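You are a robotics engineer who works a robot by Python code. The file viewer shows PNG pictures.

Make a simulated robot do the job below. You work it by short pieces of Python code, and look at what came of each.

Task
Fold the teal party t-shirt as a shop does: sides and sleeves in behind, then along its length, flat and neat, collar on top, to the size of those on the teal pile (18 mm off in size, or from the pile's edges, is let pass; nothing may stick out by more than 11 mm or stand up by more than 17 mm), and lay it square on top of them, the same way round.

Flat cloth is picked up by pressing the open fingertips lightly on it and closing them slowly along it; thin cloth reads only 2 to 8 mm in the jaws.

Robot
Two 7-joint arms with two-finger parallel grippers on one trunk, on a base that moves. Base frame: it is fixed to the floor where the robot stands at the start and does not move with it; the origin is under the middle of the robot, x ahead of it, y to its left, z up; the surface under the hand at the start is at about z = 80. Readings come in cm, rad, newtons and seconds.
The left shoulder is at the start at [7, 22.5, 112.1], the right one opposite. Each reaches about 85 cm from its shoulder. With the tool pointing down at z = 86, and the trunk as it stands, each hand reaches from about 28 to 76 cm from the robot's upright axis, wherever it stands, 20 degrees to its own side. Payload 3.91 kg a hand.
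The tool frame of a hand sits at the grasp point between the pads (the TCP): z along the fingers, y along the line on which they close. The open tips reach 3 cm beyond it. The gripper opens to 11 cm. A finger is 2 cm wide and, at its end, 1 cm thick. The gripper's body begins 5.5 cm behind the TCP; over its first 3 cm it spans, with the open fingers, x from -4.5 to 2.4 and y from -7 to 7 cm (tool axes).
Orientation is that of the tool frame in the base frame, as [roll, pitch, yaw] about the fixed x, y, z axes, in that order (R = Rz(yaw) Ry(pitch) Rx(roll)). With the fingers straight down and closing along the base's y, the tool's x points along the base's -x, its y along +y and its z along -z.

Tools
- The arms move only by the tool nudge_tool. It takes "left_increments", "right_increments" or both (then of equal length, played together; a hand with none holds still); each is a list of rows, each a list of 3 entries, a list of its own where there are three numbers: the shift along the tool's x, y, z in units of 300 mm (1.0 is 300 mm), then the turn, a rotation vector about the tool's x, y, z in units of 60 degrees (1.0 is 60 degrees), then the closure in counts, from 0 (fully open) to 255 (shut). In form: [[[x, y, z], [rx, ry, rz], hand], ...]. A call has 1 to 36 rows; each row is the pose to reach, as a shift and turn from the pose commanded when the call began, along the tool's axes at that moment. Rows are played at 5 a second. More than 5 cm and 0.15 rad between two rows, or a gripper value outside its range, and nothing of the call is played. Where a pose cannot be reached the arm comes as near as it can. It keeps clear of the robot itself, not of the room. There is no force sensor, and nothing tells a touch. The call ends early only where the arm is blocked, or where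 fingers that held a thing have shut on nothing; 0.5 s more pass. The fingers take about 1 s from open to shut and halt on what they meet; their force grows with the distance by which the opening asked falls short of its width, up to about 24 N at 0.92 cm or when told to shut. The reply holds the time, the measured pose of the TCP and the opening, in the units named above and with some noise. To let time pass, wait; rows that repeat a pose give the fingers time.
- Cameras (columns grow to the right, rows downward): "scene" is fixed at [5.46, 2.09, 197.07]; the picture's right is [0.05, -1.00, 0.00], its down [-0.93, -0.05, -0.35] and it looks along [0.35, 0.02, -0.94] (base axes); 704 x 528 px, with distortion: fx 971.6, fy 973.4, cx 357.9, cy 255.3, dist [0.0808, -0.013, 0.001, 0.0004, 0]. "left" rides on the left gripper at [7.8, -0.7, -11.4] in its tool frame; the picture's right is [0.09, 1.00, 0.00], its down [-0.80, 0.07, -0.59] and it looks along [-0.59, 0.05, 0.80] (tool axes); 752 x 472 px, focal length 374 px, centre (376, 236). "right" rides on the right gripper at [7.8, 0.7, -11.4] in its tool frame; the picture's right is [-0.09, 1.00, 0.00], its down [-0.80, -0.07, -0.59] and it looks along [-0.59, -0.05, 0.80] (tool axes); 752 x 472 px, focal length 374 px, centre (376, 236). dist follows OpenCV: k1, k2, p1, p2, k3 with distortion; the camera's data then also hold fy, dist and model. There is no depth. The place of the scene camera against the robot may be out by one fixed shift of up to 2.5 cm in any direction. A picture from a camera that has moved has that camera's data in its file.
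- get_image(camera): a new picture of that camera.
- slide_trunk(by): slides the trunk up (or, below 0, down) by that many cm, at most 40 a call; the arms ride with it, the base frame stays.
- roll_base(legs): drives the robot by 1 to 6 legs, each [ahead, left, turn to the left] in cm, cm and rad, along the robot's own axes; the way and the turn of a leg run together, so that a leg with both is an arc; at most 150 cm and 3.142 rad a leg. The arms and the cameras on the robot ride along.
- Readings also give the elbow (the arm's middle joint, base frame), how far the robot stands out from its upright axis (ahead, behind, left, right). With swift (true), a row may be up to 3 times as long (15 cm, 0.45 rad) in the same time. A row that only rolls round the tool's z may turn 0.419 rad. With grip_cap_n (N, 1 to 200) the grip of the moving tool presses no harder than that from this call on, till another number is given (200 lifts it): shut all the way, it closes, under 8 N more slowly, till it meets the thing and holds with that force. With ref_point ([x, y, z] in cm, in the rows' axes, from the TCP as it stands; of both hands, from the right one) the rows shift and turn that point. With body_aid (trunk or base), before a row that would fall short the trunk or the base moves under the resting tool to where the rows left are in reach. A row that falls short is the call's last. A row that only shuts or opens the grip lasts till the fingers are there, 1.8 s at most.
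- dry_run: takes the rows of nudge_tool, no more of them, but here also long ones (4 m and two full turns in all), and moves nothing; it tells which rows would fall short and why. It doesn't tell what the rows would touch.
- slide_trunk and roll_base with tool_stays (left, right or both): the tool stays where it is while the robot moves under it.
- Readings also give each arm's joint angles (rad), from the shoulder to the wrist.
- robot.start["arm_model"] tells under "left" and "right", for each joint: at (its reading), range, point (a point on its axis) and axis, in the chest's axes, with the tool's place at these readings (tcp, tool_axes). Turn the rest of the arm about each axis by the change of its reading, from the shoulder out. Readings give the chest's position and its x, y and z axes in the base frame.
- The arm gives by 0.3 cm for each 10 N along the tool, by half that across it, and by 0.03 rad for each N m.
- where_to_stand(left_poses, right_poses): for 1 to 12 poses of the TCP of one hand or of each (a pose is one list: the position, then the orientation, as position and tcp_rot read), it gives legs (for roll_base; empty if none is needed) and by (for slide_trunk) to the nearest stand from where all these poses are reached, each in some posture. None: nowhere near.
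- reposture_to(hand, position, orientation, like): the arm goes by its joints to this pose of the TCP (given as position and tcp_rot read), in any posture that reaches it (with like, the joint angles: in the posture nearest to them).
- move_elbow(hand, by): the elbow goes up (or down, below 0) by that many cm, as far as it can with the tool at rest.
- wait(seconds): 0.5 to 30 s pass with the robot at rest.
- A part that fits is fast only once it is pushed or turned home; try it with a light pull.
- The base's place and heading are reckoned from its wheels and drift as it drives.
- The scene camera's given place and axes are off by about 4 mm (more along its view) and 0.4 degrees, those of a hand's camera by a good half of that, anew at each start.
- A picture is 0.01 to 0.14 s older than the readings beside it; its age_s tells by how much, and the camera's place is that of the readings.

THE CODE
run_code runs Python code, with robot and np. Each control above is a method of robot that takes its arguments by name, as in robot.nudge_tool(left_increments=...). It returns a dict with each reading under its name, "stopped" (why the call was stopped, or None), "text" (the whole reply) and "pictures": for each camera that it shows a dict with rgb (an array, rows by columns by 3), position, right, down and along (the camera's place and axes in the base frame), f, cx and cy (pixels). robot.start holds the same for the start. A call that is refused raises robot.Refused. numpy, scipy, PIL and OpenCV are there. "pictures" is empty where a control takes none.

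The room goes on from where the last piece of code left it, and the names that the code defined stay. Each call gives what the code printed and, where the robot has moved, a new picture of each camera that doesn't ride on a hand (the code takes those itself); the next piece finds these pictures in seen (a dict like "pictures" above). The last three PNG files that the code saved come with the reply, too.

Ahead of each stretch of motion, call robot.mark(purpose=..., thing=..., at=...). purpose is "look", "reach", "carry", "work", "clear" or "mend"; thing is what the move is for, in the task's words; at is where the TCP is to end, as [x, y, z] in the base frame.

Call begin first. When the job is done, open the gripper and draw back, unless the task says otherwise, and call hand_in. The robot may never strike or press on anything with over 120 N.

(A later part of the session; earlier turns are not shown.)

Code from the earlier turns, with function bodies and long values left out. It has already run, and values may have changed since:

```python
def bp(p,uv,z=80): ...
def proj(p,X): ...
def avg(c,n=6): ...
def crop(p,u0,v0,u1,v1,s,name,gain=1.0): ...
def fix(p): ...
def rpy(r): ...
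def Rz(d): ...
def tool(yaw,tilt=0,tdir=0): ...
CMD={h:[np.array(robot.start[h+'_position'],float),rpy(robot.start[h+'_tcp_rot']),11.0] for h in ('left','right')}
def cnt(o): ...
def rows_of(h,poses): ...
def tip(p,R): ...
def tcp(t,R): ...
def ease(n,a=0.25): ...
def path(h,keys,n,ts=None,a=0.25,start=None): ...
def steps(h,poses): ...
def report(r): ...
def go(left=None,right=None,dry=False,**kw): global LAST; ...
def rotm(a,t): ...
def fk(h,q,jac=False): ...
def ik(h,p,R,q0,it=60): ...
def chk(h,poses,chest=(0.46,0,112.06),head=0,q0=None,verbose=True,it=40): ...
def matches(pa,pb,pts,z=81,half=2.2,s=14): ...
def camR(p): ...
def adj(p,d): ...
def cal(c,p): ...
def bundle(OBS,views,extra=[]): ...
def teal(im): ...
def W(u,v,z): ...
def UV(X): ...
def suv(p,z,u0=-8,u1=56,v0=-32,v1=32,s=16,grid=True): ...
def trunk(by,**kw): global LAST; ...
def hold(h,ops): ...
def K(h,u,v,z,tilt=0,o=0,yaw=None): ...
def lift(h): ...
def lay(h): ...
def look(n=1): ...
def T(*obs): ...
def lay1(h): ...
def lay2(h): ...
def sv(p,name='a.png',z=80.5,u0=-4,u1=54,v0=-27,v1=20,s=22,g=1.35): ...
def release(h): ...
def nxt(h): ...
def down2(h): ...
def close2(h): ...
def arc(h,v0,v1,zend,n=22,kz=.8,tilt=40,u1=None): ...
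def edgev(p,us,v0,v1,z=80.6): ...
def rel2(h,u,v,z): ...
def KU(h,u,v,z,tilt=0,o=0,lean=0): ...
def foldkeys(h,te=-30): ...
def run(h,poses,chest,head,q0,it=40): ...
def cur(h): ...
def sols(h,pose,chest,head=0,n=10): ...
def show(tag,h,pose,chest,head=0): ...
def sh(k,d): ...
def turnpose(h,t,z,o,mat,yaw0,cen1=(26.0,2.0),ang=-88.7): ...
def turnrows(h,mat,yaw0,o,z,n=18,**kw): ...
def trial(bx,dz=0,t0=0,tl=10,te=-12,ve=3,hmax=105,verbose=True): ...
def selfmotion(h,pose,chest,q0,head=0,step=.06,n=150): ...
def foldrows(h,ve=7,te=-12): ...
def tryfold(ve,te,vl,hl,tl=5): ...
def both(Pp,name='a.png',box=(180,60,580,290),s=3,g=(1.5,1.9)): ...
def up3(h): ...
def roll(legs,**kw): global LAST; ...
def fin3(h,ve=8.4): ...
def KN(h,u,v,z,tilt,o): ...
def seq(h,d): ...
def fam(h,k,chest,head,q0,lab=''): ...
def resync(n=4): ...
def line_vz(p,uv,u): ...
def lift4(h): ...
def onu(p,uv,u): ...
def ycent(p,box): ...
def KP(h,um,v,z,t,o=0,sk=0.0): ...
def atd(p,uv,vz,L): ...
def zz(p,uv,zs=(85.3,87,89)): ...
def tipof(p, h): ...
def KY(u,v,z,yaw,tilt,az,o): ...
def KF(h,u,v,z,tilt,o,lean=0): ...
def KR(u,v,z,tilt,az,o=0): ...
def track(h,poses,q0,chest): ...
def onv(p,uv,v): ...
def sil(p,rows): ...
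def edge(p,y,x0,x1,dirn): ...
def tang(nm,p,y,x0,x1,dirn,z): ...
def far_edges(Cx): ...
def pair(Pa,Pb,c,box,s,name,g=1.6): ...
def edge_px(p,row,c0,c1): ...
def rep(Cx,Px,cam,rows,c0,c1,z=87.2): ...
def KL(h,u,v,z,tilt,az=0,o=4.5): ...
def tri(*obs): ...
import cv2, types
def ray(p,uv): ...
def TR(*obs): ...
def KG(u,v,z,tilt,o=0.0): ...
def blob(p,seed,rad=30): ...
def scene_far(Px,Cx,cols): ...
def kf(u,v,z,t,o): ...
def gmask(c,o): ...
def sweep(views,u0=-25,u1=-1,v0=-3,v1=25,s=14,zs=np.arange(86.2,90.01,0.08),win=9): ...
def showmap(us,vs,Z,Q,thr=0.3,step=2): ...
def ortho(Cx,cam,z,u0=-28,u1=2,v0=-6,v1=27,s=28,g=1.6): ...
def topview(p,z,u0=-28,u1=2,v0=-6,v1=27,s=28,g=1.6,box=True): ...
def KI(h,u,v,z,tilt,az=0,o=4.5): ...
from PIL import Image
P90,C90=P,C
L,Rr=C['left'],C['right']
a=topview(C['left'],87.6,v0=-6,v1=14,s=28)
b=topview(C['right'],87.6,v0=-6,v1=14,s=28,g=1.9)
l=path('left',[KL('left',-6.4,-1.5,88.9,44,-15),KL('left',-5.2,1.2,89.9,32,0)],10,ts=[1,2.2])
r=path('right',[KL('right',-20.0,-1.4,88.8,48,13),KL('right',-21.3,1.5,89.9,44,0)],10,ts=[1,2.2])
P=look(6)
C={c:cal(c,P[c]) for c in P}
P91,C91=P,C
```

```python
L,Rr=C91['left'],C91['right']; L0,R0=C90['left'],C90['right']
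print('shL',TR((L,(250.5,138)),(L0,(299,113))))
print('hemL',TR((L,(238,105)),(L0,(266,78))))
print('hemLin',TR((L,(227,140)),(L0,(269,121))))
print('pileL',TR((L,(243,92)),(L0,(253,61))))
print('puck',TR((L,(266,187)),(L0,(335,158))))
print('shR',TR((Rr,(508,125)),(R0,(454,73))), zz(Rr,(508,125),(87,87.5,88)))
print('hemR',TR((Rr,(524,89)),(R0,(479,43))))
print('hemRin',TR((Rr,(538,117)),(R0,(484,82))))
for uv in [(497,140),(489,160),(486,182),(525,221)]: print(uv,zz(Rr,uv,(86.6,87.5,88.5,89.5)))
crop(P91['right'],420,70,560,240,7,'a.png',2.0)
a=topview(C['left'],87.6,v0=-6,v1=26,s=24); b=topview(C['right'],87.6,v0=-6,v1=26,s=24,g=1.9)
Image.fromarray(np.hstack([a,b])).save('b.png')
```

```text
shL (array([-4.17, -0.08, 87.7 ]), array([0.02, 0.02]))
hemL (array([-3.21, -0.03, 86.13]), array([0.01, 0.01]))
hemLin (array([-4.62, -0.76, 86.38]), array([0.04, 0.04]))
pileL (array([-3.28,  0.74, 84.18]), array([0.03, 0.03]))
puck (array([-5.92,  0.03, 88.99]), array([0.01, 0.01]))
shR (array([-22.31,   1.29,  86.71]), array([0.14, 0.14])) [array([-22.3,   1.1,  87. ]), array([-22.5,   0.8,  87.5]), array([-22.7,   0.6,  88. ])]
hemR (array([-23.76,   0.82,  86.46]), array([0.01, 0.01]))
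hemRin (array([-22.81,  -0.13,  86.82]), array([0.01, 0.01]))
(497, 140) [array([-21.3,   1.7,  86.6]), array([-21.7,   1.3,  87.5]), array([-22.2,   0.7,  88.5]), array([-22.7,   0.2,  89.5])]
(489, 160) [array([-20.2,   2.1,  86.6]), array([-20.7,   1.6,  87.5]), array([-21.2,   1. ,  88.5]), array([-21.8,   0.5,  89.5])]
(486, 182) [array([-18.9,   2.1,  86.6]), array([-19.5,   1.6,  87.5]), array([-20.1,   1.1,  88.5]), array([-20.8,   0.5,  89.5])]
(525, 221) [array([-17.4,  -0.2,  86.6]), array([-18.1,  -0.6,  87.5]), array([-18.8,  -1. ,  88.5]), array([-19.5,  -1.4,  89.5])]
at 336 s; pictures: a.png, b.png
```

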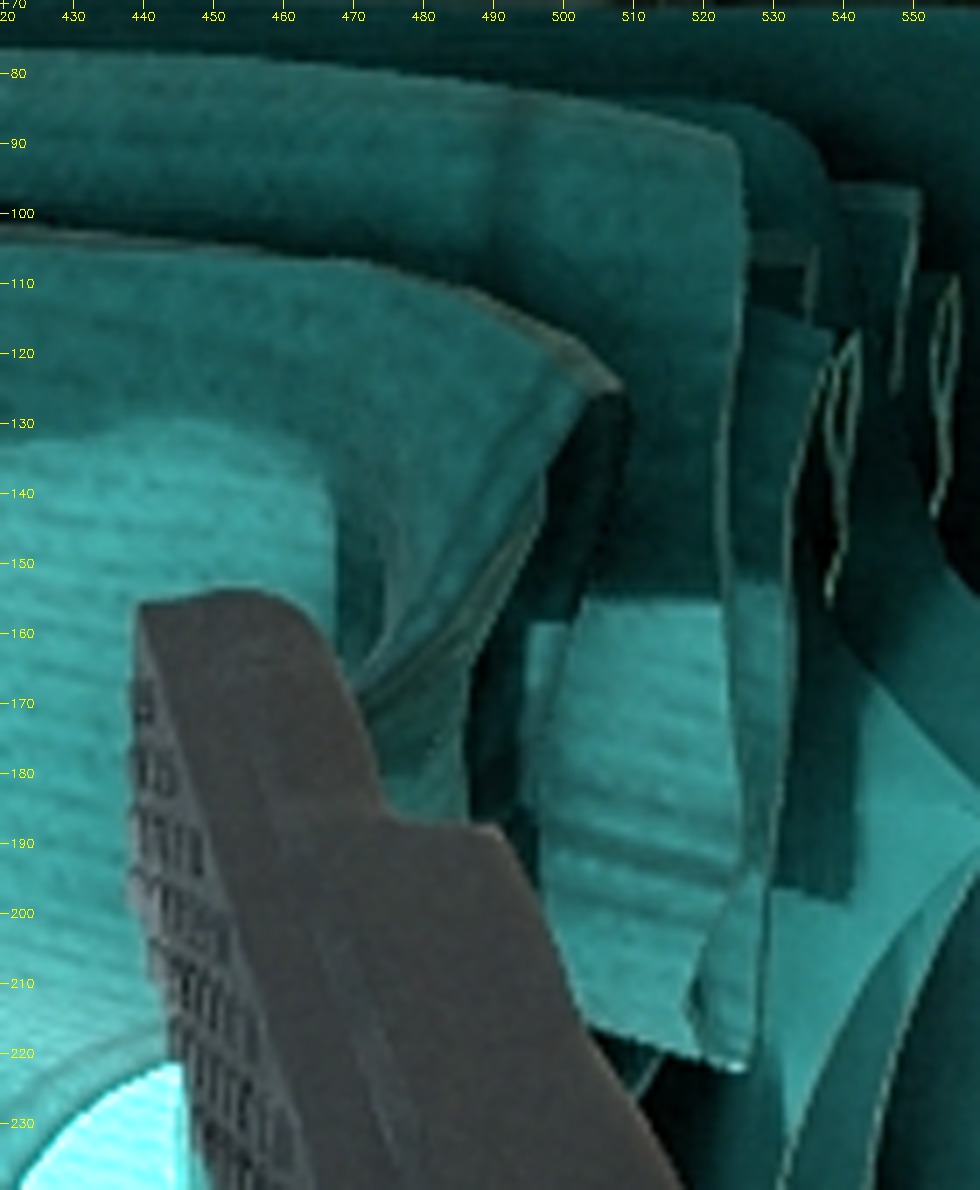

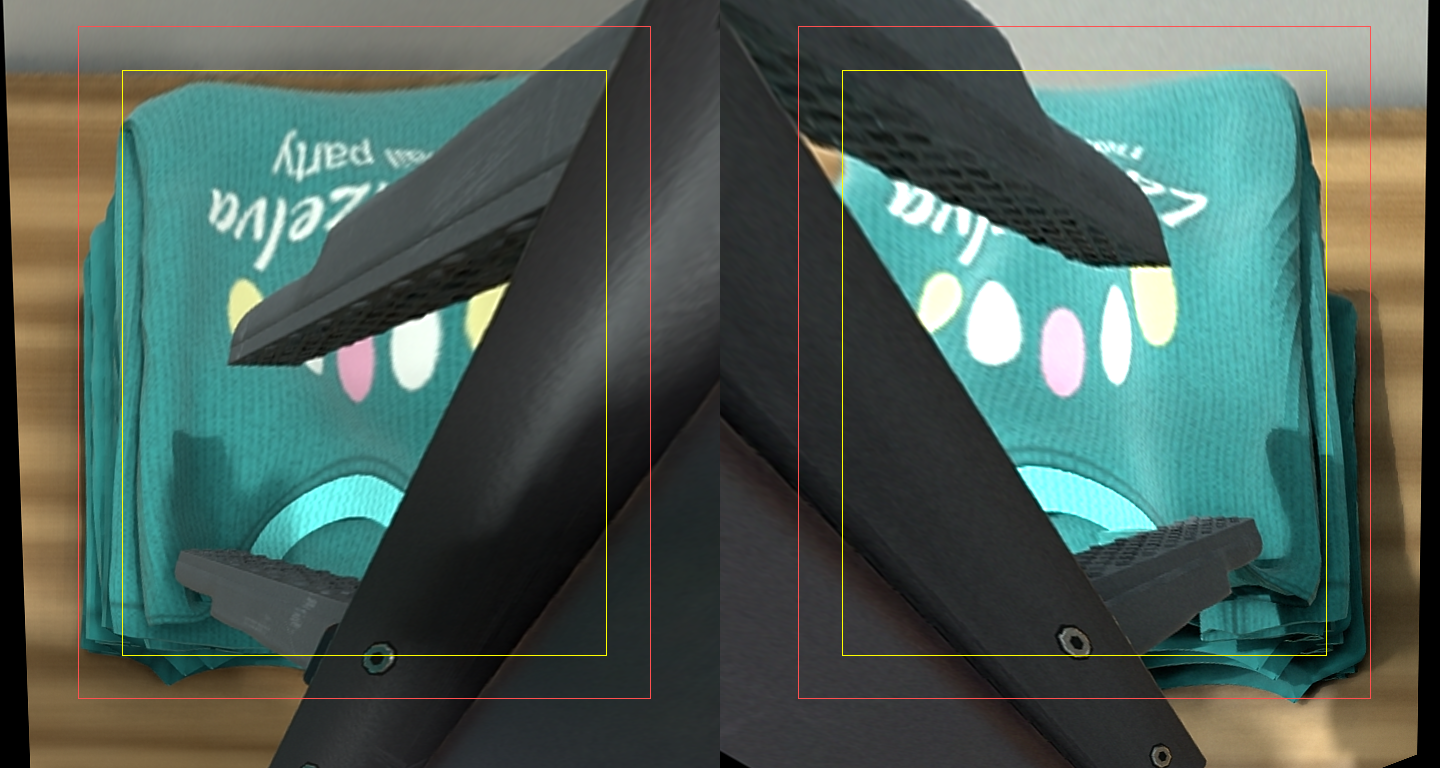

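```python
for uv in [(275,131),(300,124),(340,116),(400,110),(460,105),(520,100)]: print('Ltop',uv,zz(L,uv,(87,87.6)))
for uv in [(268,98),(300,96),(360,94),(420,95),(480,96)]: print('Lhem',uv,zz(L,uv,(86.3,86.8)))
for uv in [(490,112),(472,106),(440,104),(400,101),(360,98),(320,93),(280,84)]: print('Rtop',uv,zz(Rr,uv,(87,87.6)))
for uv in [(500,84),(460,79),(400,76),(340,76)]: print('Rhem',uv,zz(Rr,uv,(86.3,86.8)))
```

```text
Ltop (275, 131) [array([-4.3,  1.3, 87. ]), array([-4. ,  1.1, 87.6])]
Ltop (300, 124) [array([-4.1,  2.5, 87. ]), array([-3.8,  2.3, 87.6])]
Ltop (340, 116) [array([-3.9,  4.7, 87. ]), array([-3.7,  4.3, 87.6])]
Ltop (400, 110) [array([-4. ,  8.4, 87. ]), array([-3.7,  7.9, 87.6])]
Ltop (460, 105) [array([-4.1, 12.9, 87. ]), array([-3.9, 12.3, 87.6])]
Ltop (520, 100) [array([-4.3, 18.5, 87. ]), array([-4. , 17.6, 87.6])]
Lhem (268, 98) [array([-3. ,  1.3, 86.3]), array([-2.8,  1.1, 86.8])]
Lhem (300, 96) [array([-3. ,  2.9, 86.3]), array([-2.8,  2.6, 86.8])]
Lhem (360, 94) [array([-3.2,  6.2, 86.3]), array([-3. ,  5.9, 86.8])]
Lhem (420, 95) [array([-3.5, 10.2, 86.3]), array([-3.3,  9.8, 86.8])]
Lhem (480, 96) [array([-4. , 15.2, 86.3]), array([-3.8, 14.7, 86.8])]
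Rtop (490, 112) [array([-22.7,   2. ,  87. ]), array([-23. ,   1.7,  87.6])]
Rtop (472, 106) [array([-22.9,   3. ,  87. ]), array([-23.1,   2.6,  87.6])]
Rtop (440, 104) [array([-22.7,   4.8,  87. ]), array([-22.9,   4.3,  87.6])]
Rtop (400, 101) [array([-22.5,   7.5,  87. ]), array([-22.7,   6.9,  87.6])]
Rtop (360, 98) [array([-22.2,  10.7,  87. ]), array([-22.4,  10. ,  87.6])]
Rtop (320, 93) [array([-22. ,  14.6,  87. ]), array([-22.2,  13.8,  87.6])]
Rtop (280, 84) [array([-22. ,  19.3,  87. ]), array([-22.3,  18.3,  87.6])]
Rhem (500, 84) [array([-23.8,   2. ,  86.3]), array([-23.9,   1.8,  86.8])]
Rhem (460, 79) [array([-23.8,   4.1,  86.3]), array([-23.9,   3.8,  86.8])]
Rhem (400, 76) [array([-23.5,   8. ,  86.3]), array([-23.7,   7.5,  86.8])]
Rhem (340, 76) [array([-23. ,  13.1,  86.3]), array([-23.2,  12.5,  86.8])]
at 336 s; pictures: none, as the robot has not moved
```

```python
robot.mark(purpose="work",thing="teal party t-shirt's shoulders",at=list(map(float,KL('left',-3.4,1.7,87.1,32)[0])))
l=path('left',[KL('left',-4.5,2.0,89.3,32),KL('left',-4.5,2.0,87.1,32)],7,ts=[1,2.3])
r=path('right',[KL('right',-20.9,3.5,89.6,44),KL('right',-20.9,3.5,87.0,44)],7,ts=[1,2.3])
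l+=path('left',[KL('left',-3.3,1.7,87.1,32)],6,start=l[-1])
r+=path('right',[KL('right',-21.6,3.2,87.0,44)],6,start=r[-1])
go(l,r)
P=look(6); C={c:cal(c,P[c]) for c in P}; P92,C92=P,C
crop(P['left'],150,0,530,290,3,'a.png',1.6)
crop(P['right'],240,0,620,290,3,'b.png',1.8)
```

```text
t 339.8 stopped None
left [ 56.96 -27.41  91.39] err [-0.03  0.    0.02] rot err [ 0.2   0.3  -0.03] open 4.56 q [1.693, 0.045, -2.115, 1.834, -1.192, -0.548, 1.897] elbow [49.1, -5.5, 130.0]
right [ 59.38 -45.43  91.59] err [-0.02  0.13  0.17] rot err [ 0.52 -0.04 -0.  ] open 4.56 q [-0.347, 0.08, -0.138, 2.171, 0.035, -1.042, -1.534] elbow [10.9, -52.4, 98.6]
[]
at 340 s; pictures: scene, h.png, a.png, b.png
```

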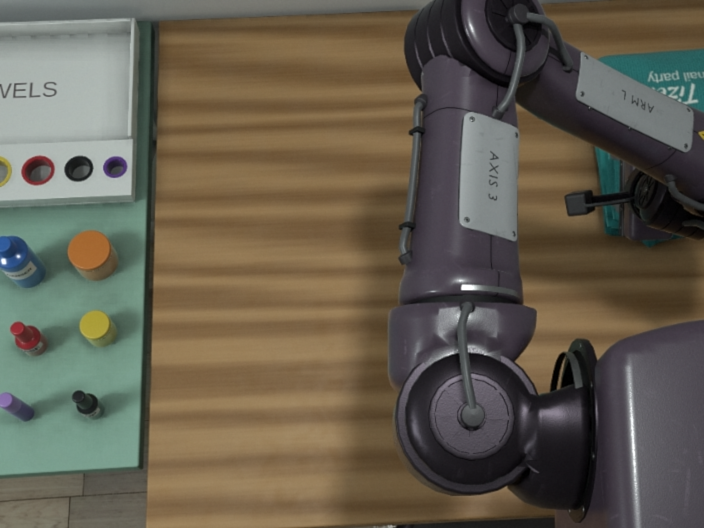

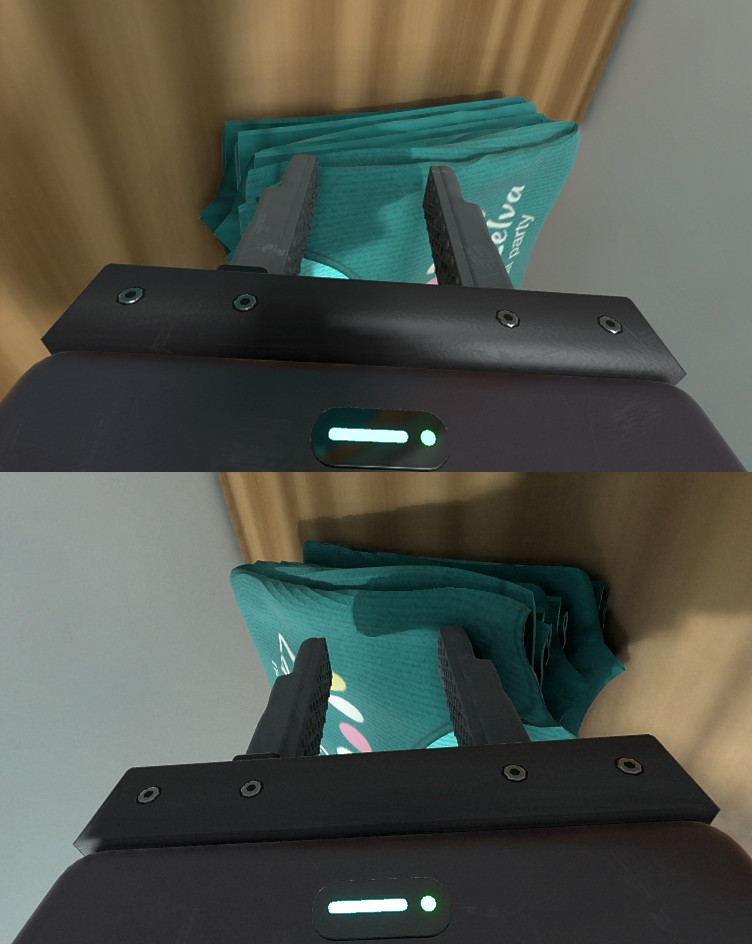

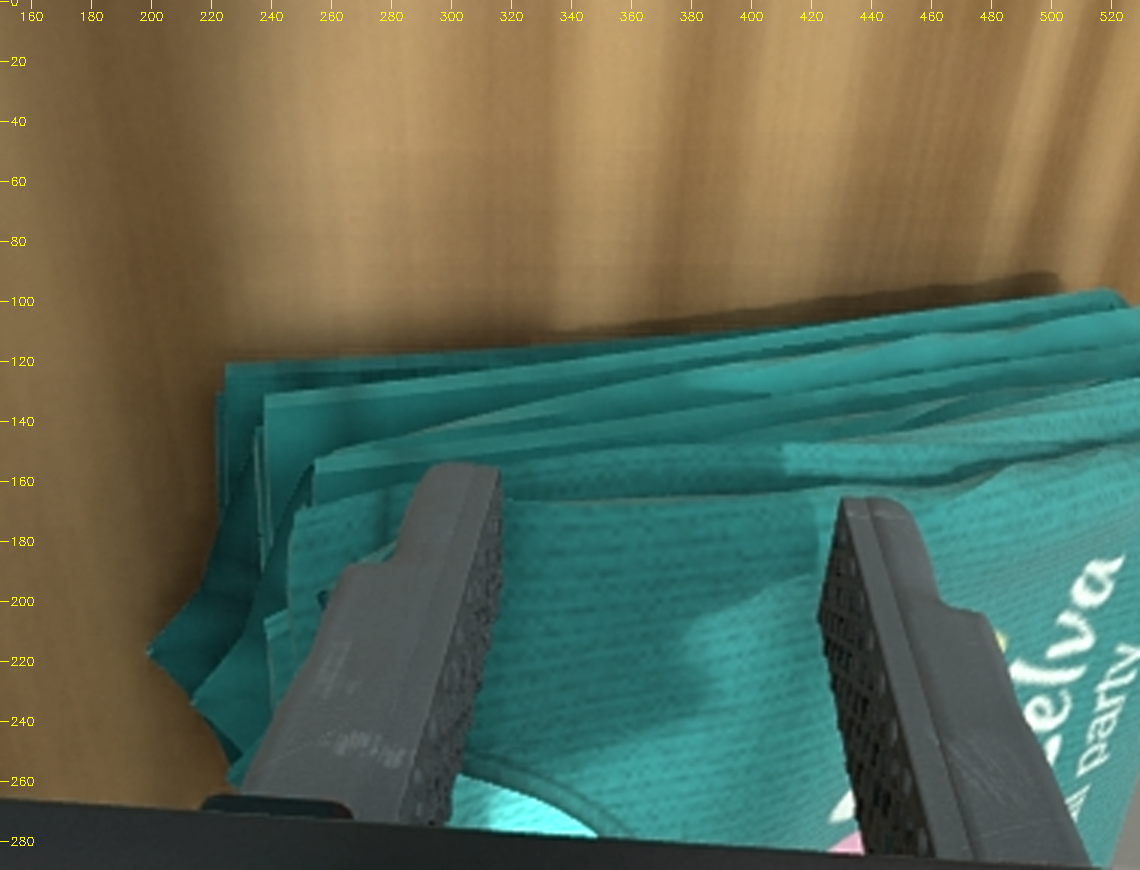

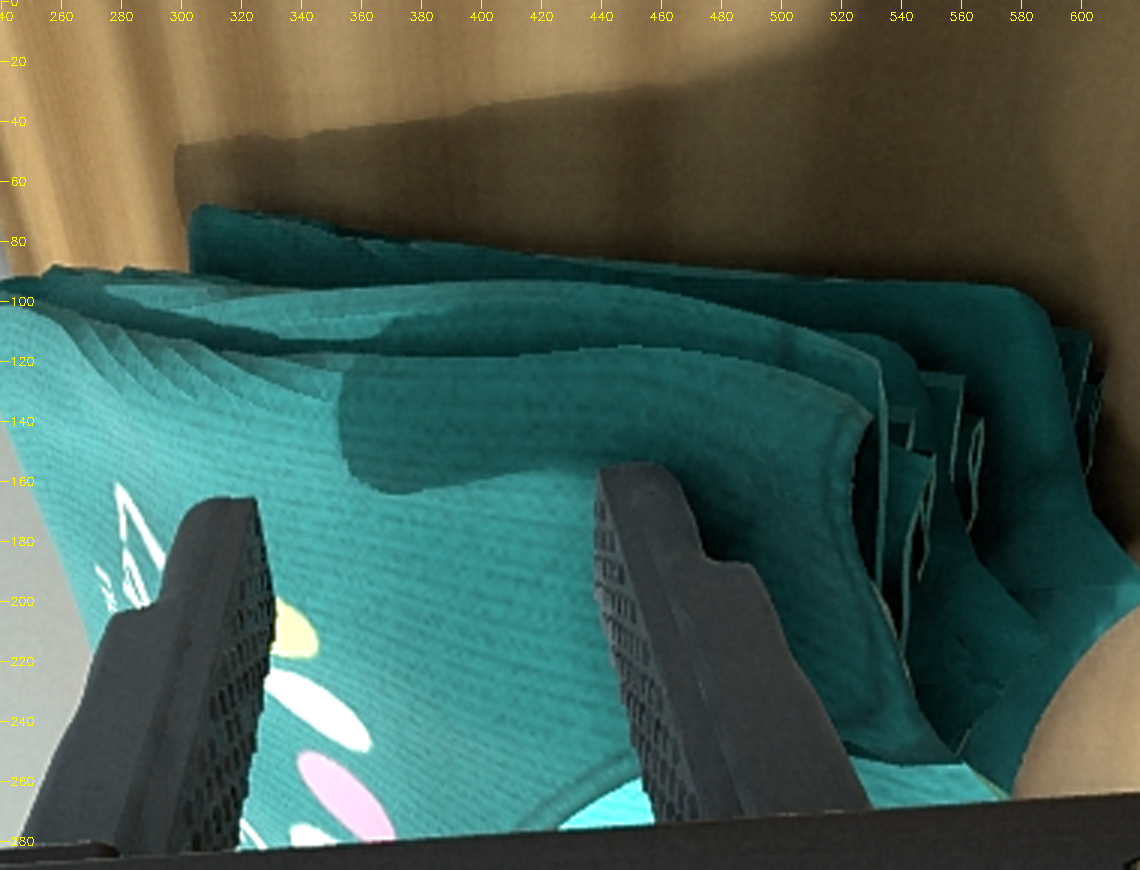

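```python
L,Rr=C92['left'],C92['right']
for uv in [(255,198),(281,180),(320,166),(380,165),(430,162)]: print('Ltop',uv,zz(L,uv,(86.8,87.3)))
for uv in [(248,169),(270,164),(340,151),(400,147)]: print('Lhem',uv,zz(L,uv,(86.2,86.6)))
for uv in [(530,139),(500,124),(455,114),(400,118),(542,220),(560,254),(574,265)]: print('Rtop',uv,zz(Rr,uv,(87,87.6,88.2)))
for uv in [(532,120),(500,107),(440,94)]: print('Rhem',uv,zz(Rr,uv,(86.4,86.8)))
```

```text
Ltop (255, 198) [array([-4.1, -0.1, 86.8]), array([-3.8, -0.3, 87.3])]
Ltop (281, 180) [array([-3.5,  1. , 86.8]), array([-3.2,  0.9, 87.3])]
Ltop (320, 166) [array([-3.2,  2.9, 86.8]), array([-2.9,  2.6, 87.3])]
Ltop (380, 165) [array([-3.7,  6.1, 86.8]), array([-3.4,  5.8, 87.3])]
Ltop (430, 162) [array([-4.1,  9.4, 86.8]), array([-3.8,  8.9, 87.3])]
Lhem (248, 169) [array([-3. , -0.1, 86.2]), array([-2.8, -0.2, 86.6])]
Lhem (270, 164) [array([-3. ,  0.8, 86.2]), array([-2.8,  0.7, 86.6])]
Lhem (340, 151) [array([-2.9,  4.2, 86.2]), array([-2.7,  4. , 86.6])]
Lhem (400, 147) [array([-3.3,  7.7, 86.2]), array([-3. ,  7.4, 86.6])]
Rtop (530, 139) [array([-23.4,   0.5,  87. ]), array([-23.7,   0.3,  87.6]), array([-24. ,   0. ,  88.2])]
Rtop (500, 124) [array([-23.7,   1.7,  87. ]), array([-24. ,   1.4,  87.6]), array([-24.2,   1.1,  88.2])]
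Rtop (455, 114) [array([-23.8,   3.7,  87. ]), array([-24. ,   3.3,  87.6]), array([-24.3,   2.9,  88.2])]
Rtop (400, 118) [array([-23.1,   6.7,  87. ]), array([-23.4,   6.1,  87.6]), array([-23.7,   5.6,  88.2])]
Rtop (542, 220) [array([-20.3,  -0.4,  87. ]), array([-20.7,  -0.6,  87.6]), array([-21.2,  -0.8,  88.2])]
Rtop (560, 254) [array([-19.1,  -1.4,  87. ]), array([-19.6,  -1.5,  87.6]), array([-20. ,  -1.7,  88.2])]
Rtop (574, 265) [array([-18.8,  -1.9,  87. ]), array([-19.3,  -2.1,  87.6]), array([-19.8,  -2.2,  88.2])]
Rhem (532, 120) [array([-23.8,   0.8,  86.4]), array([-24. ,   0.6,  86.8])]
Rhem (500, 107) [array([-24.1,   2.1,  86.4]), array([-24.3,   1.9,  86.8])]
Rhem (440, 94) [array([-24.2,   4.9,  86.4]), array([-24.4,   4.6,  86.8])]
at 340 s; pictures: none, as the robot has not moved
```

```python
robot.mark(purpose="clear",thing="teal party t-shirt's shoulders",at=list(map(float,KL('left',-4.5,-3,90.2,40,-8)[0])))
l=[tuple(CMD['left'])]*3
r=path('right',[KL('right',-21.15,3.2,87.0,44)],3)
l+=path('left',[KL('left',-3.3,1.6,88.6,32),KL('left',-3.6,0.6,90.0,34,-2),KL('left',-4.5,-3,90.2,40,-8)],11,ts=[1,2,3.5],start=l[-1])
r+=path('right',[KL('right',-21.15,3.1,88.6,44),KL('right',-21.3,1.8,90.0,44,2),KL('right',-21.8,-3,90.2,46,8)],11,ts=[1,2,3.5],start=r[-1])
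go(l,r,dry=True)
go(l,r)
P=look(6); C={c:cal(c,P[c]) for c in P}; P93,C93=P,C
crop(P['left'],200,0,580,290,3,'a.png',1.6)
crop(P['right'],200,0,580,290,3,'b.png',1.8)
```

```text
left max step [1.19 0.04]
right max step [1.43 0.03]
every row is in reach
t 343.1 stopped None
left [ 51.83 -29.23  94.65] err [-0.   -0.02  0.06] rot err [0.41 0.3  0.  ] open 4.56 q [1.801, -0.12, -2.136, 2.032, -1.311, -0.646, 2.159] elbow [48.2, -10.4, 133.21]
right [ 53.08 -46.28  94.72] err [-0.01  0.1   0.1 ] rot err [ 0.19  0.18 -0.09] open 4.61 q [-0.559, -0.148, 0.147, 2.393, -0.543, -1.009, -1.445] elbow [5.2, -46.1, 101.2]
[]
at 343 s; pictures: scene, h.png, a.png, b.png
```

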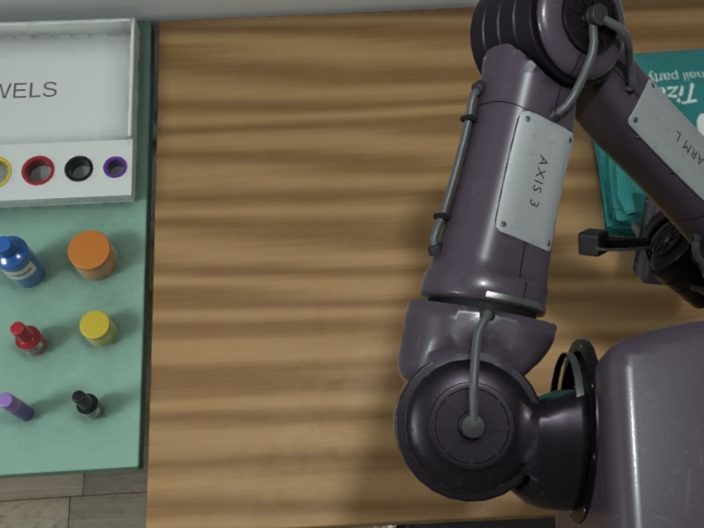

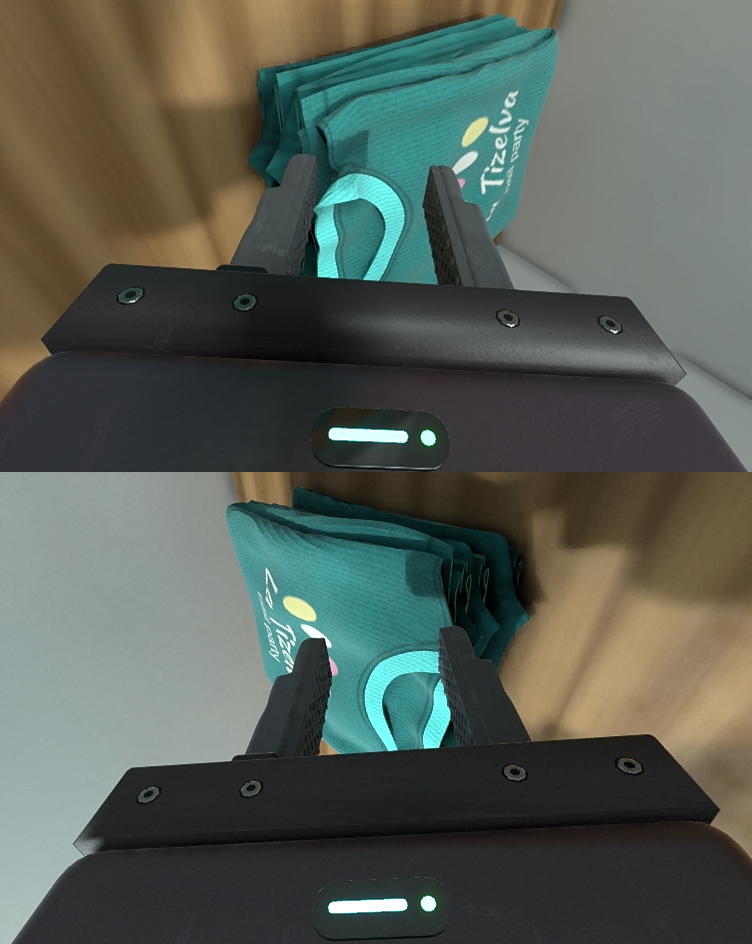

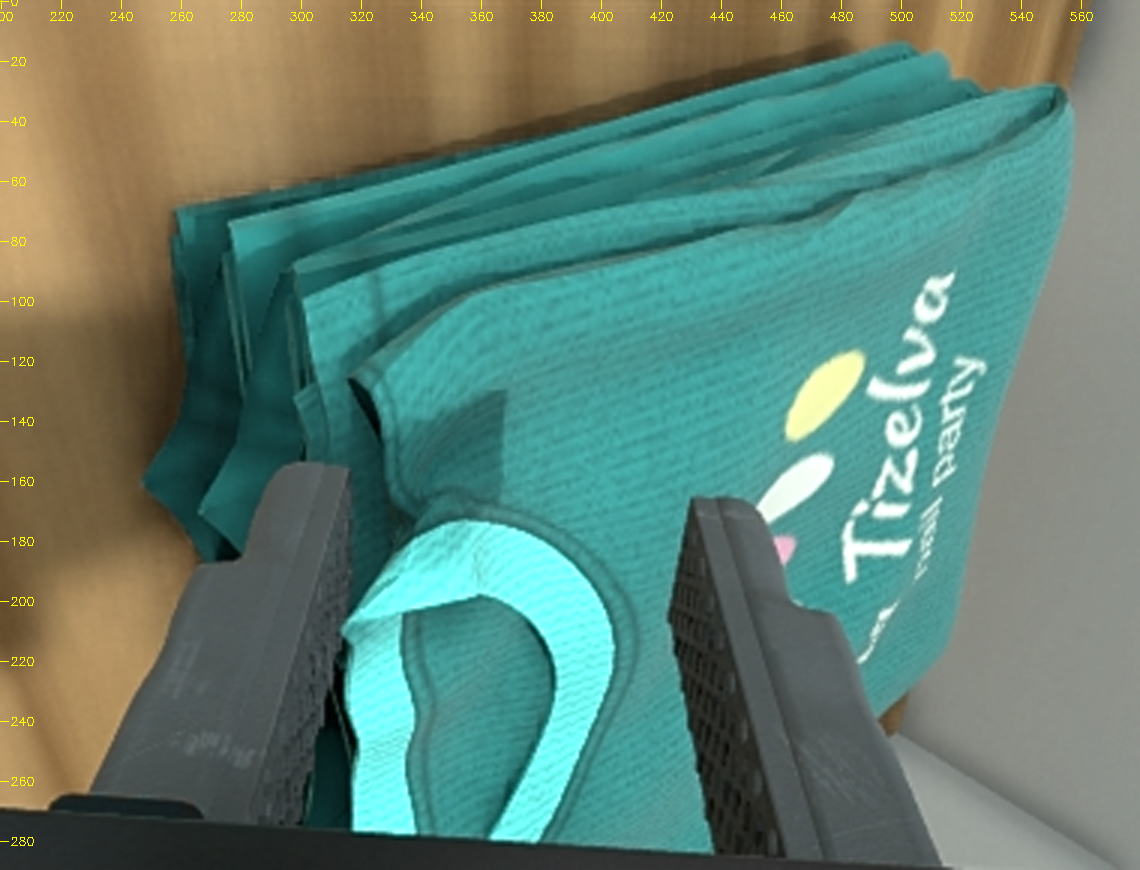

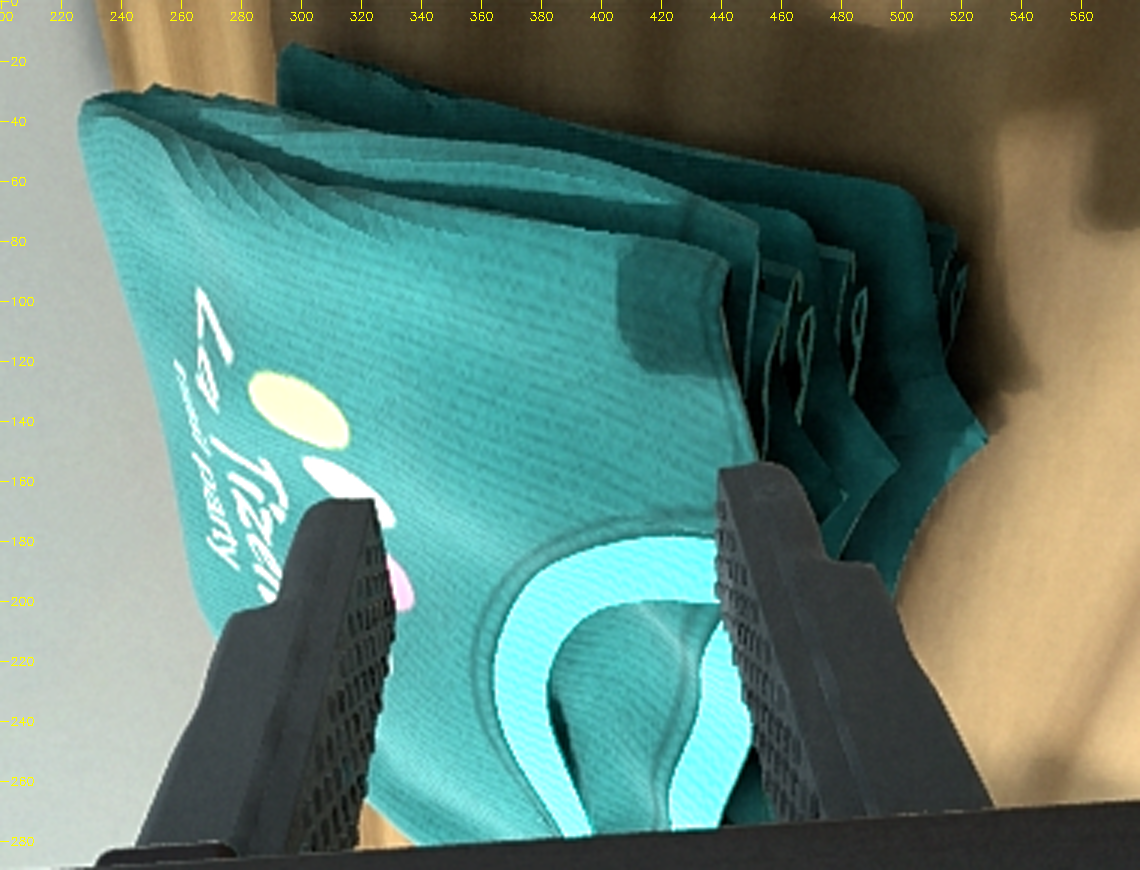

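```python
L,Rr=C93['left'],C93['right']
a=topview(L,87.6,v0=-6,v1=26,s=24); b=topview(Rr,87.6,v0=-6,v1=26,s=24,g=1.9)
Image.fromarray(np.hstack([a,b])).save('b.png')
crop(P93['left'],290,110,400,250,8,'a.png',1.35)
for n,uv in dict(sh=(315,125),puck=(331,165),p2=(338,171),band=(333,180),tip=(313,209),inner=(360,197)).items(): print(n,zz(L,uv,(87,87.6,88.2,89)))
```

```text
sh [array([-4.2, -0. , 87. ]), array([-3.9, -0.4, 87.6]), array([-3.6, -0.7, 88.2]), array([-3.2, -1.1, 89. ])]
puck [array([-6.8,  0.7, 87. ]), array([-6.4,  0.3, 87.6]), array([-6. , -0.1, 88.2]), array([-5.4, -0.6, 89. ])]
p2 [array([-7.4,  1.1, 87. ]), array([-6.9,  0.7, 87.6]), array([-6.5,  0.3, 88.2]), array([-5.9, -0.2, 89. ])]
band [array([-7.8,  0.7, 87. ]), array([-7.4,  0.3, 87.6]), array([-6.9, -0.1, 88.2]), array([-6.3, -0.5, 89. ])]
tip [array([-9.1, -0.9, 87. ]), array([-8.6, -1.2, 87.6]), array([-8.1, -1.5, 88.2]), array([-7.5, -1.9, 89. ])]
inner [array([-9.9,  2.5, 87. ]), array([-9.4,  2.1, 87.6]), array([-8.8,  1.7, 88.2]), array([-8.1,  1.1, 89. ])]
at 343 s; pictures: b.png, a.png
```

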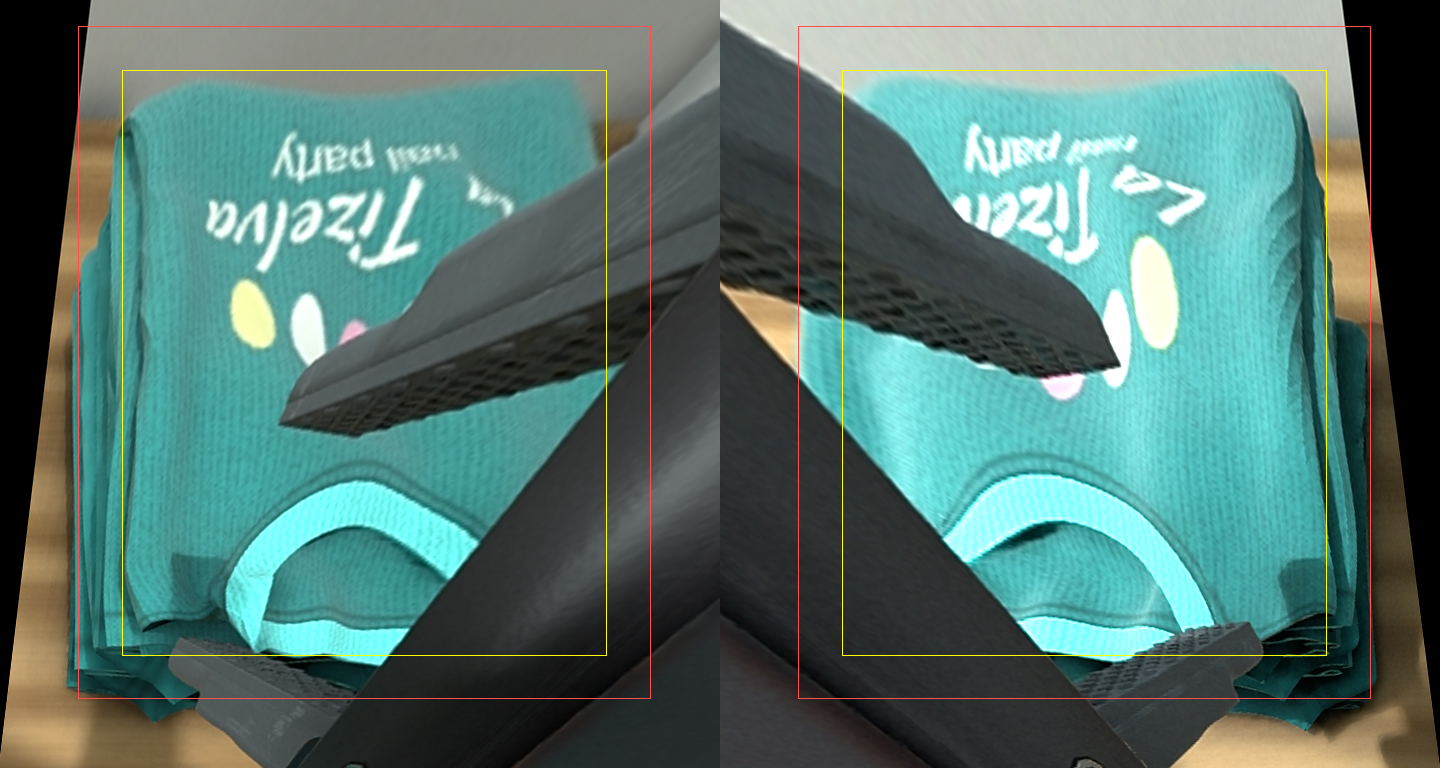

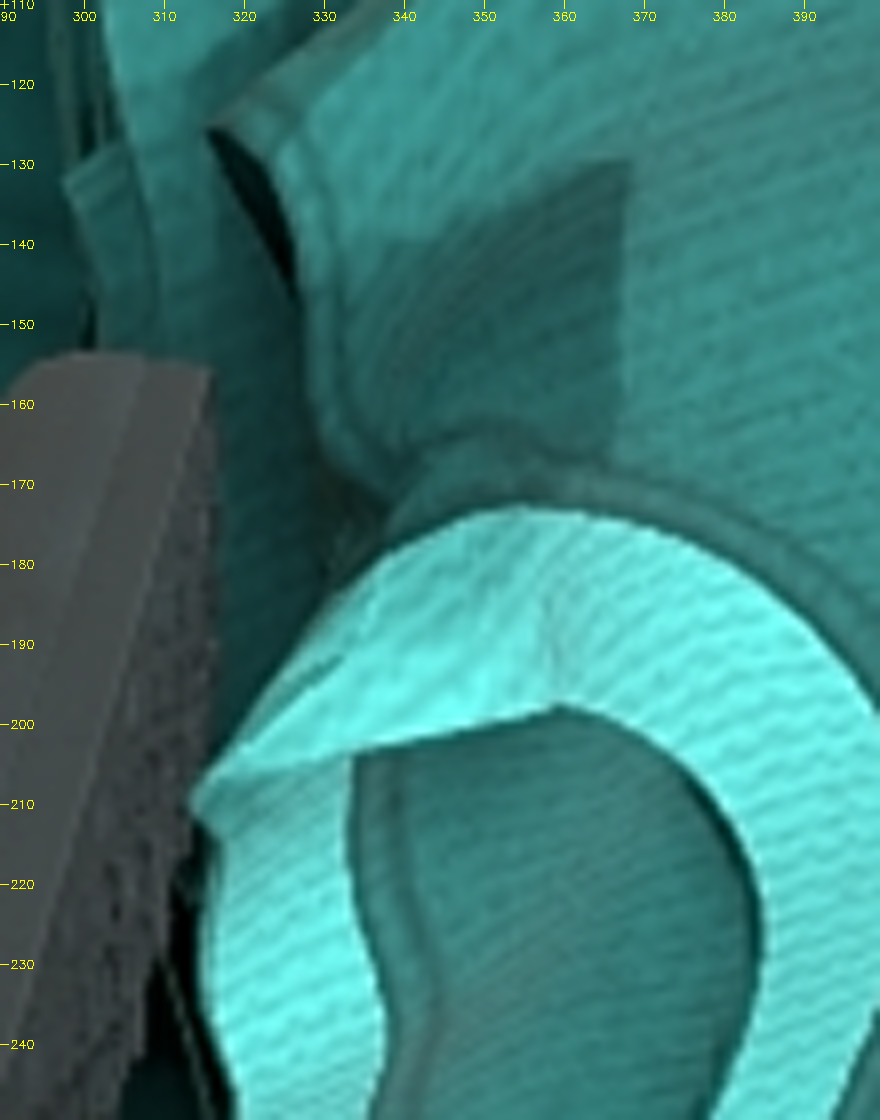

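```python
from scipy import ndimage as ndi
def sweep(ps,zs,u0=-25,u1=-1,v0=-3,v1=24,s=14,win=13,chan=None):
    sc=[]
    for z in zs:
        ims=[]
        for p in ps:
            q=dict(p); 
            us=u1-(np.arange(int((u1-u0)*s))+0.5)/s; vs=v1-(np.arange(int((v1-v0)*s))+0.5)/s; U_,V_=np.meshgrid(us,vs)
            O=np.array(W(0,0,0)); eu=np.array(W(1,0,0))-O; ev=np.array(W(0,1,0))-O
            X=O+U_[...,None]*eu+V_[...,None]*ev; X[...,2]=z
            D=X-p['position']; a=D@p['along']; x=(D@p['right'])/a; y=(D@p['down'])/a
            g=np.log(p['rgb'].astype(np.float32).sum(2)+10)
            im=cv2.remap(g,(p['cx']+p['f']*x).astype(np.float32),(p['cy']+p.get('fy',p['f'])*y).astype(np.float32),cv2.INTER_CUBIC)
            im=ndi.gaussian_filter(im,1.0)-ndi.gaussian_filter(im,4)
            ims.append(im)
        f=lambda a: ndi.gaussian_filter(a,win/2.5)
        t=0;n=0
        for i in range(len(ims)):
            for j in range(i):
                t=t+f(ims[i]*ims[j])/np.sqrt(f(ims[i]**2)*f(ims[j]**2)+1e-12);n+=1
        sc.append(t/n)
    sc=np.array(sc); return us,vs,sc
zs=np.arange(86.2,90.3,0.08)
us,vs,sc=sweep([L,Rr],zs)
Z=zs[sc.argmax(0)]; Q=sc.max(0)
def showZ(Z,Q,thr,name,s=2):
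    col=cv2.applyColorMap(np.clip((Z-86.2)/4*255,0,255).astype(np.uint8),cv2.COLORMAP_TURBO)[...,::-1].copy(); col[Q<thr]=0
    Image.fromarray(cv2.resize(col,None,fx=s,fy=s,interpolation=cv2.INTER_NEAREST)).save(name)
showZ(Z,Q,0.6,'a.png',3)
for v in range(22,-3,-2):
    j=np.argmin(abs(vs-v)); print('%3d'%v,' '.join(('%4.1f'%Z[j,np.argmin(abs(us-u))] if Q[j,np.argmin(abs(us-u))]>0.6 else '  . ') for u in range(-3,-24,-1)))
```

```text
22   .    .    .    .    .    .    .    .  86.7   .    .    .    .  88.0   .    .  88.3   .    .    .    . 
 20   .    .    .    .    .    .    .    .    .    .    .    .    .    .    .    .    .    .    .  87.9   . 
 18   .    .    .    .    .    .    .    .    .  87.1   .    .  88.8   .    .    .    .    .  87.6   .    . 
 16   .    .    .    .    .    .    .    .    .    .  88.1   .    .    .    .    .    .    .    .    .    . 
 14   .    .    .    .    .    .    .    .  88.7   .    .  88.2   .    .    .    .    .    .    .    .    . 
 12   .    .    .    .    .    .    .    .    .    .    .    .    .    .    .    .    .    .    .    .    . 
 10   .    .    .    .    .    .    .    .    .    .    .    .    .    .    .    .    .    .    .    .    . 
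  8   .    .    .    .    .    .    .    .    .    .    .    .    .    .    .    .    .    .    .    .    . 
  6   .    .    .    .    .    .    .    .    .    .  87.9 88.0 87.9   .  90.3   .    .    .    .    .    . 
  4   .    .    .    .    .    .  88.2   .  88.0 88.1 87.5 87.6 87.6 88.0   .    .    .    .    .    .    . 
  2   .    .    .    .    .    .    .    .  88.0   .    .    .  87.6   .    .    .    .    .    .    .    . 
  0   .    .    .    .    .  86.3 86.2 86.2 86.2 86.2 86.8   .    .    .    .    .    .    .    .    .    . 
 -2   .    .    .    .    .    .    .    .    .    .    .    .    .    .    .    .    .    .    .    .    .
at 343 s; pictures: a.png
```

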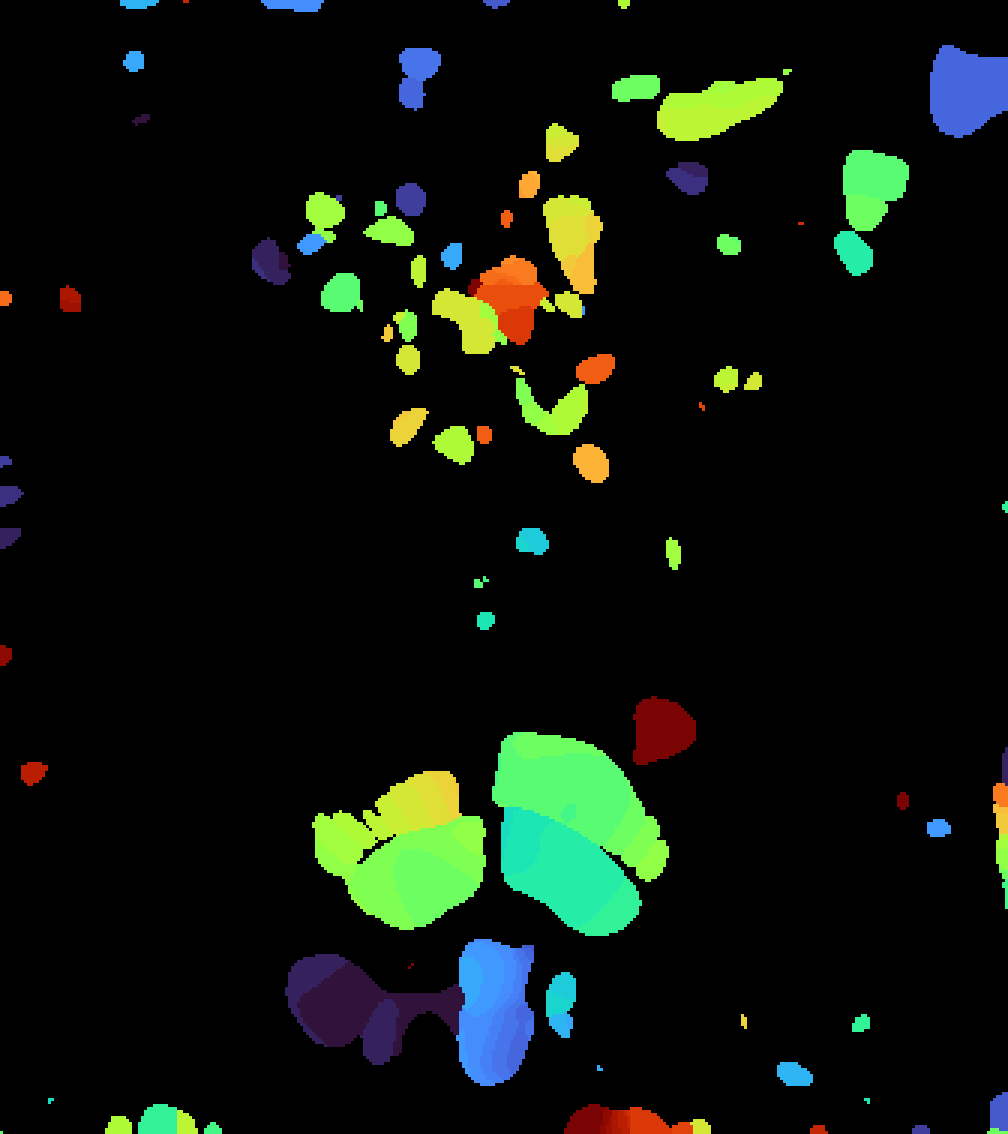

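```python
def table(us,vs,Z,Q,thr=0.6):
    print('    '+' '.join('%4d'%u for u in range(-3,-24,-1)))
    for v in range(22,-3,-1):
        j=np.argmin(abs(vs-v)); print('%3d'%v,' '.join(('%4.1f'%Z[j,np.argmin(abs(us-u))] if Q[j,np.argmin(abs(us-u))]>thr else '  . ') for u in range(-3,-24,-1)))
zs=np.arange(86.0,90.5,0.08)
out=[]
for ps in ([C93['left'],C91['left']],[C93['right'],C91['right']]):
    us,vs,sc=sweep(ps,zs,win=19)
    Z=zs[sc.argmax(0)]; Q=sc.max(0); table(us,vs,Z,Q,0.55)
    showZ(Z,Q,0.5,'/tmp/z.png',2); out.append(np.array(Image.open('/tmp/z.png')))
Image.fromarray(np.hstack(out)).save('a.png')
for c in ('left','right'): print(c,np.r_[UV(C93[c]['position']).ravel(),C93[c]['position'][2]].round(1),np.r_[UV(C91[c]['position']).ravel(),C91[c]['position'][2]].round(1))
```

```text
-3   -4   -5   -6   -7   -8   -9  -10  -11  -12  -13  -14  -15  -16  -17  -18  -19  -20  -21  -22  -23
 22   .  86.9   .    .    .  88.0 87.9 87.0 87.0 87.6 87.6 87.6   .    .    .    .    .    .    .    .    . 
 21 87.3 87.2 87.0   .  86.1 86.3 87.2 87.4 87.4 87.4 87.4 87.5 87.5   .    .    .    .    .    .    .    . 
 20 87.5 87.3 87.4   .  86.3 86.4 87.4 87.4 87.4 87.4 87.4 87.8 87.8   .    .    .    .    .    .    .    . 
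 19 86.2 87.2 87.6 86.6 86.5 86.5 87.5 87.5 87.4 87.0 86.6 86.6 87.8   .    .    .    .    .    .    .    . 
 18 86.3 87.0 86.8 86.9 86.6 86.7 87.2 87.4 87.2 86.9 86.8   .    .    .    .    .    .    .    .    .    . 
 17 86.6 87.1 87.1 87.1 86.8 86.9 87.6 87.4 87.2 86.9   .    .    .    .    .    .    .    .    .    .    . 
 16 86.0 87.3 86.7   .  87.0 87.2 88.0 87.4 87.3   .    .    .    .    .    .    .    .    .    .    .    . 
 15 86.2 87.2 87.0   .  87.4 87.4 87.4 87.4   .    .    .    .    .    .    .    .    .    .    .    .    . 
 14 86.6 87.2 87.2   .  87.7 87.7 87.7   .    .    .    .    .    .    .    .    .    .    .    .    .    . 
 13 86.9 87.4 87.4 88.1 88.0 87.9   .    .    .    .    .    .    .    .    .    .    .    .    .    .    . 
 12 87.5 87.3 87.1 88.6 88.4   .    .    .    .    .    .    .    .    .    .    .    .    .    .    .    . 
 11   .  86.0 86.0 87.7   .    .    .    .    .    .    .    .    .    .    .    .    .    .    .    .    . 
 10 86.3 86.0 86.0 87.6 87.2   .    .    .    .    .    .    .    .    .    .    .    .    .    .    .    . 
  9 86.6 86.0 86.0   .  87.4 87.4   .    .    .    .    .    .    .    .    .    .    .    .    .    .    . 
  8 86.3 86.0 86.0   .    .    .  87.1   .    .    .    .    .    .    .    .    .    .    .    .    .    . 
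  7   .    .    .    .    .    .  87.1 87.0 86.9 86.8 86.8 86.9 87.0   .    .    .    .    .    .    .    . 
  6   .    .    .    .    .  86.8 86.9 86.8 86.8 86.8 86.8 86.9   .    .    .  90.3 90.0 87.5   .    .    . 
  5   .    .    .    .    .  87.0 87.1 86.9 86.7 86.3 86.3 86.3   .    .    .  88.6 88.3   .    .    .    . 
  4   .    .    .    .    .  87.8 87.4 87.1 86.4 86.3 86.3 86.3   .  89.7 89.4 89.2 88.7   .    .    .    . 
  3   .    .    .    .    .    .    .    .    .    .    .    .  90.4 90.1 89.8   .    .    .    .    .    . 
  2   .    .    .    .    .    .    .    .    .    .    .    .  90.5 90.2   .    .    .    .    .    .    . 
  1   .    .    .    .    .    .    .    .    .    .    .    .    .    .    .    .    .    .    .    .    . 
  0   .    .  88.1   .    .    .    .    .    .    .    .    .    .    .    .    .    .    .    .    .    . 
 -1   .    .    .    .    .    .    .    .    .    .    .    .    .    .    .    .    .    .    .    .    . 
 -2   .    .    .    .    .    .    .    .    .    .    .    .    .    .    .    .    .    .    .    .    . 
      -3   -4   -5   -6   -7   -8   -9  -10  -11  -12  -13  -14  -15  -16  -17  -18  -19  -20  -21  -22  -23
 22   .    .    .    .    .    .    .    .    .    .    .    .    .  87.8 87.8 87.7 87.7 87.8 87.7 87.8   . 
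 21   .    .    .    .    .    .    .    .    .    .    .    .    .    .  87.9 87.8 87.8 87.8 87.8 88.2   . 
 20   .    .    .    .    .    .    .    .    .    .    .    .    .    .    .  87.9 87.8 87.8 87.8 88.5 87.0
 19   .    .    .    .    .    .    .    .    .    .    .    .    .    .    .  88.2 87.9 87.8 87.9 87.8 89.1
 18   .    .    .    .    .    .    .    .    .    .    .    .    .    .  89.0 88.3 88.2 88.0 88.1 88.1 88.0
 17   .    .    .    .    .    .    .    .    .    .    .    .    .    .  88.3 88.5 88.3 88.2 88.3 88.3 88.6
 16   .    .    .    .    .    .    .    .    .    .    .  86.0   .  86.0 88.2 88.3 88.3 88.3 88.5 86.5 86.4
 15   .    .    .    .    .    .    .    .    .    .    .  86.4 86.3 86.5 86.7 88.5 88.4 88.4 88.5 86.9 86.8
 14   .    .    .    .    .    .    .    .    .    .    .  87.0 87.0 86.9 87.0 87.4 87.7 88.2 88.4 86.2 86.0
 13   .    .    .    .    .    .    .    .    .    .    .  87.5 87.5 87.1 87.3 87.5 87.7 88.0 88.4 86.5 86.2
 12   .    .    .    .    .    .    .    .    .    .    .    .  88.0 87.1 87.2 87.5 87.8 88.0 88.2 86.2 86.4
 11   .    .    .    .    .    .    .    .    .    .    .    .    .  87.2 87.4 87.6 87.8 88.0 88.2 86.0 86.5
 10   .    .    .    .    .    .    .    .  86.7 87.0   .    .  87.4 87.4 87.5 87.7 87.8 88.0 88.2 86.1 86.6
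  9   .    .    .    .    .    .    .  86.2 86.2 87.3 87.4   .  87.5 87.5 87.5 87.5 87.6 87.8   .    .  86.0
  8   .    .    .    .    .    .    .  86.2 86.3 86.3 86.3 86.2   .    .    .    .    .    .    .    .    . 
  7   .    .    .    .    .    .    .    .  86.3 86.3 86.3 86.4 86.5   .    .    .    .    .    .    .    . 
  6   .    .    .    .    .    .    .    .  86.0 86.2 86.4 86.5 86.6   .    .    .    .    .    .    .    . 
  5   .    .    .    .    .    .    .    .    .  86.2 86.6 86.7 86.9   .    .    .    .    .    .    .    . 
  4   .    .    .    .    .    .    .    .    .    .    .    .    .    .    .    .    .    .    .    .    . 
  3   .    .    .    .    .    .    .    .    .    .    .    .    .    .    .    .    .    .    .    .    . 
  2   .    .    .    .    .    .    .    .    .    .    .    .    .    .    .    .    .    .    .    .    . 
  1   .    .    .    .    .    .    .    .    .    .    .    .    .    .    .    .    .    .    .    .    . 
  0   .    .    .    .    .    .    .    .    .    .    .    .    .    .    .    .    .    .    .    .    . 
 -1   .    .    .    .    .    .    .    .    .    .    .    .    .    .    .    .    .    .    .    .    . 
 -2   .    .    .    .    .    .    .    .    .    .    .    .    .    .    .    .    .    .    .    .    . 
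left [  4.1  -9.1 103. ] [  2.5  -4.2 103.5]
right [-30.4 -10.2 102.4] [-28.9  -6.5 102.4]
at 343 s; pictures: z.png, a.png
```

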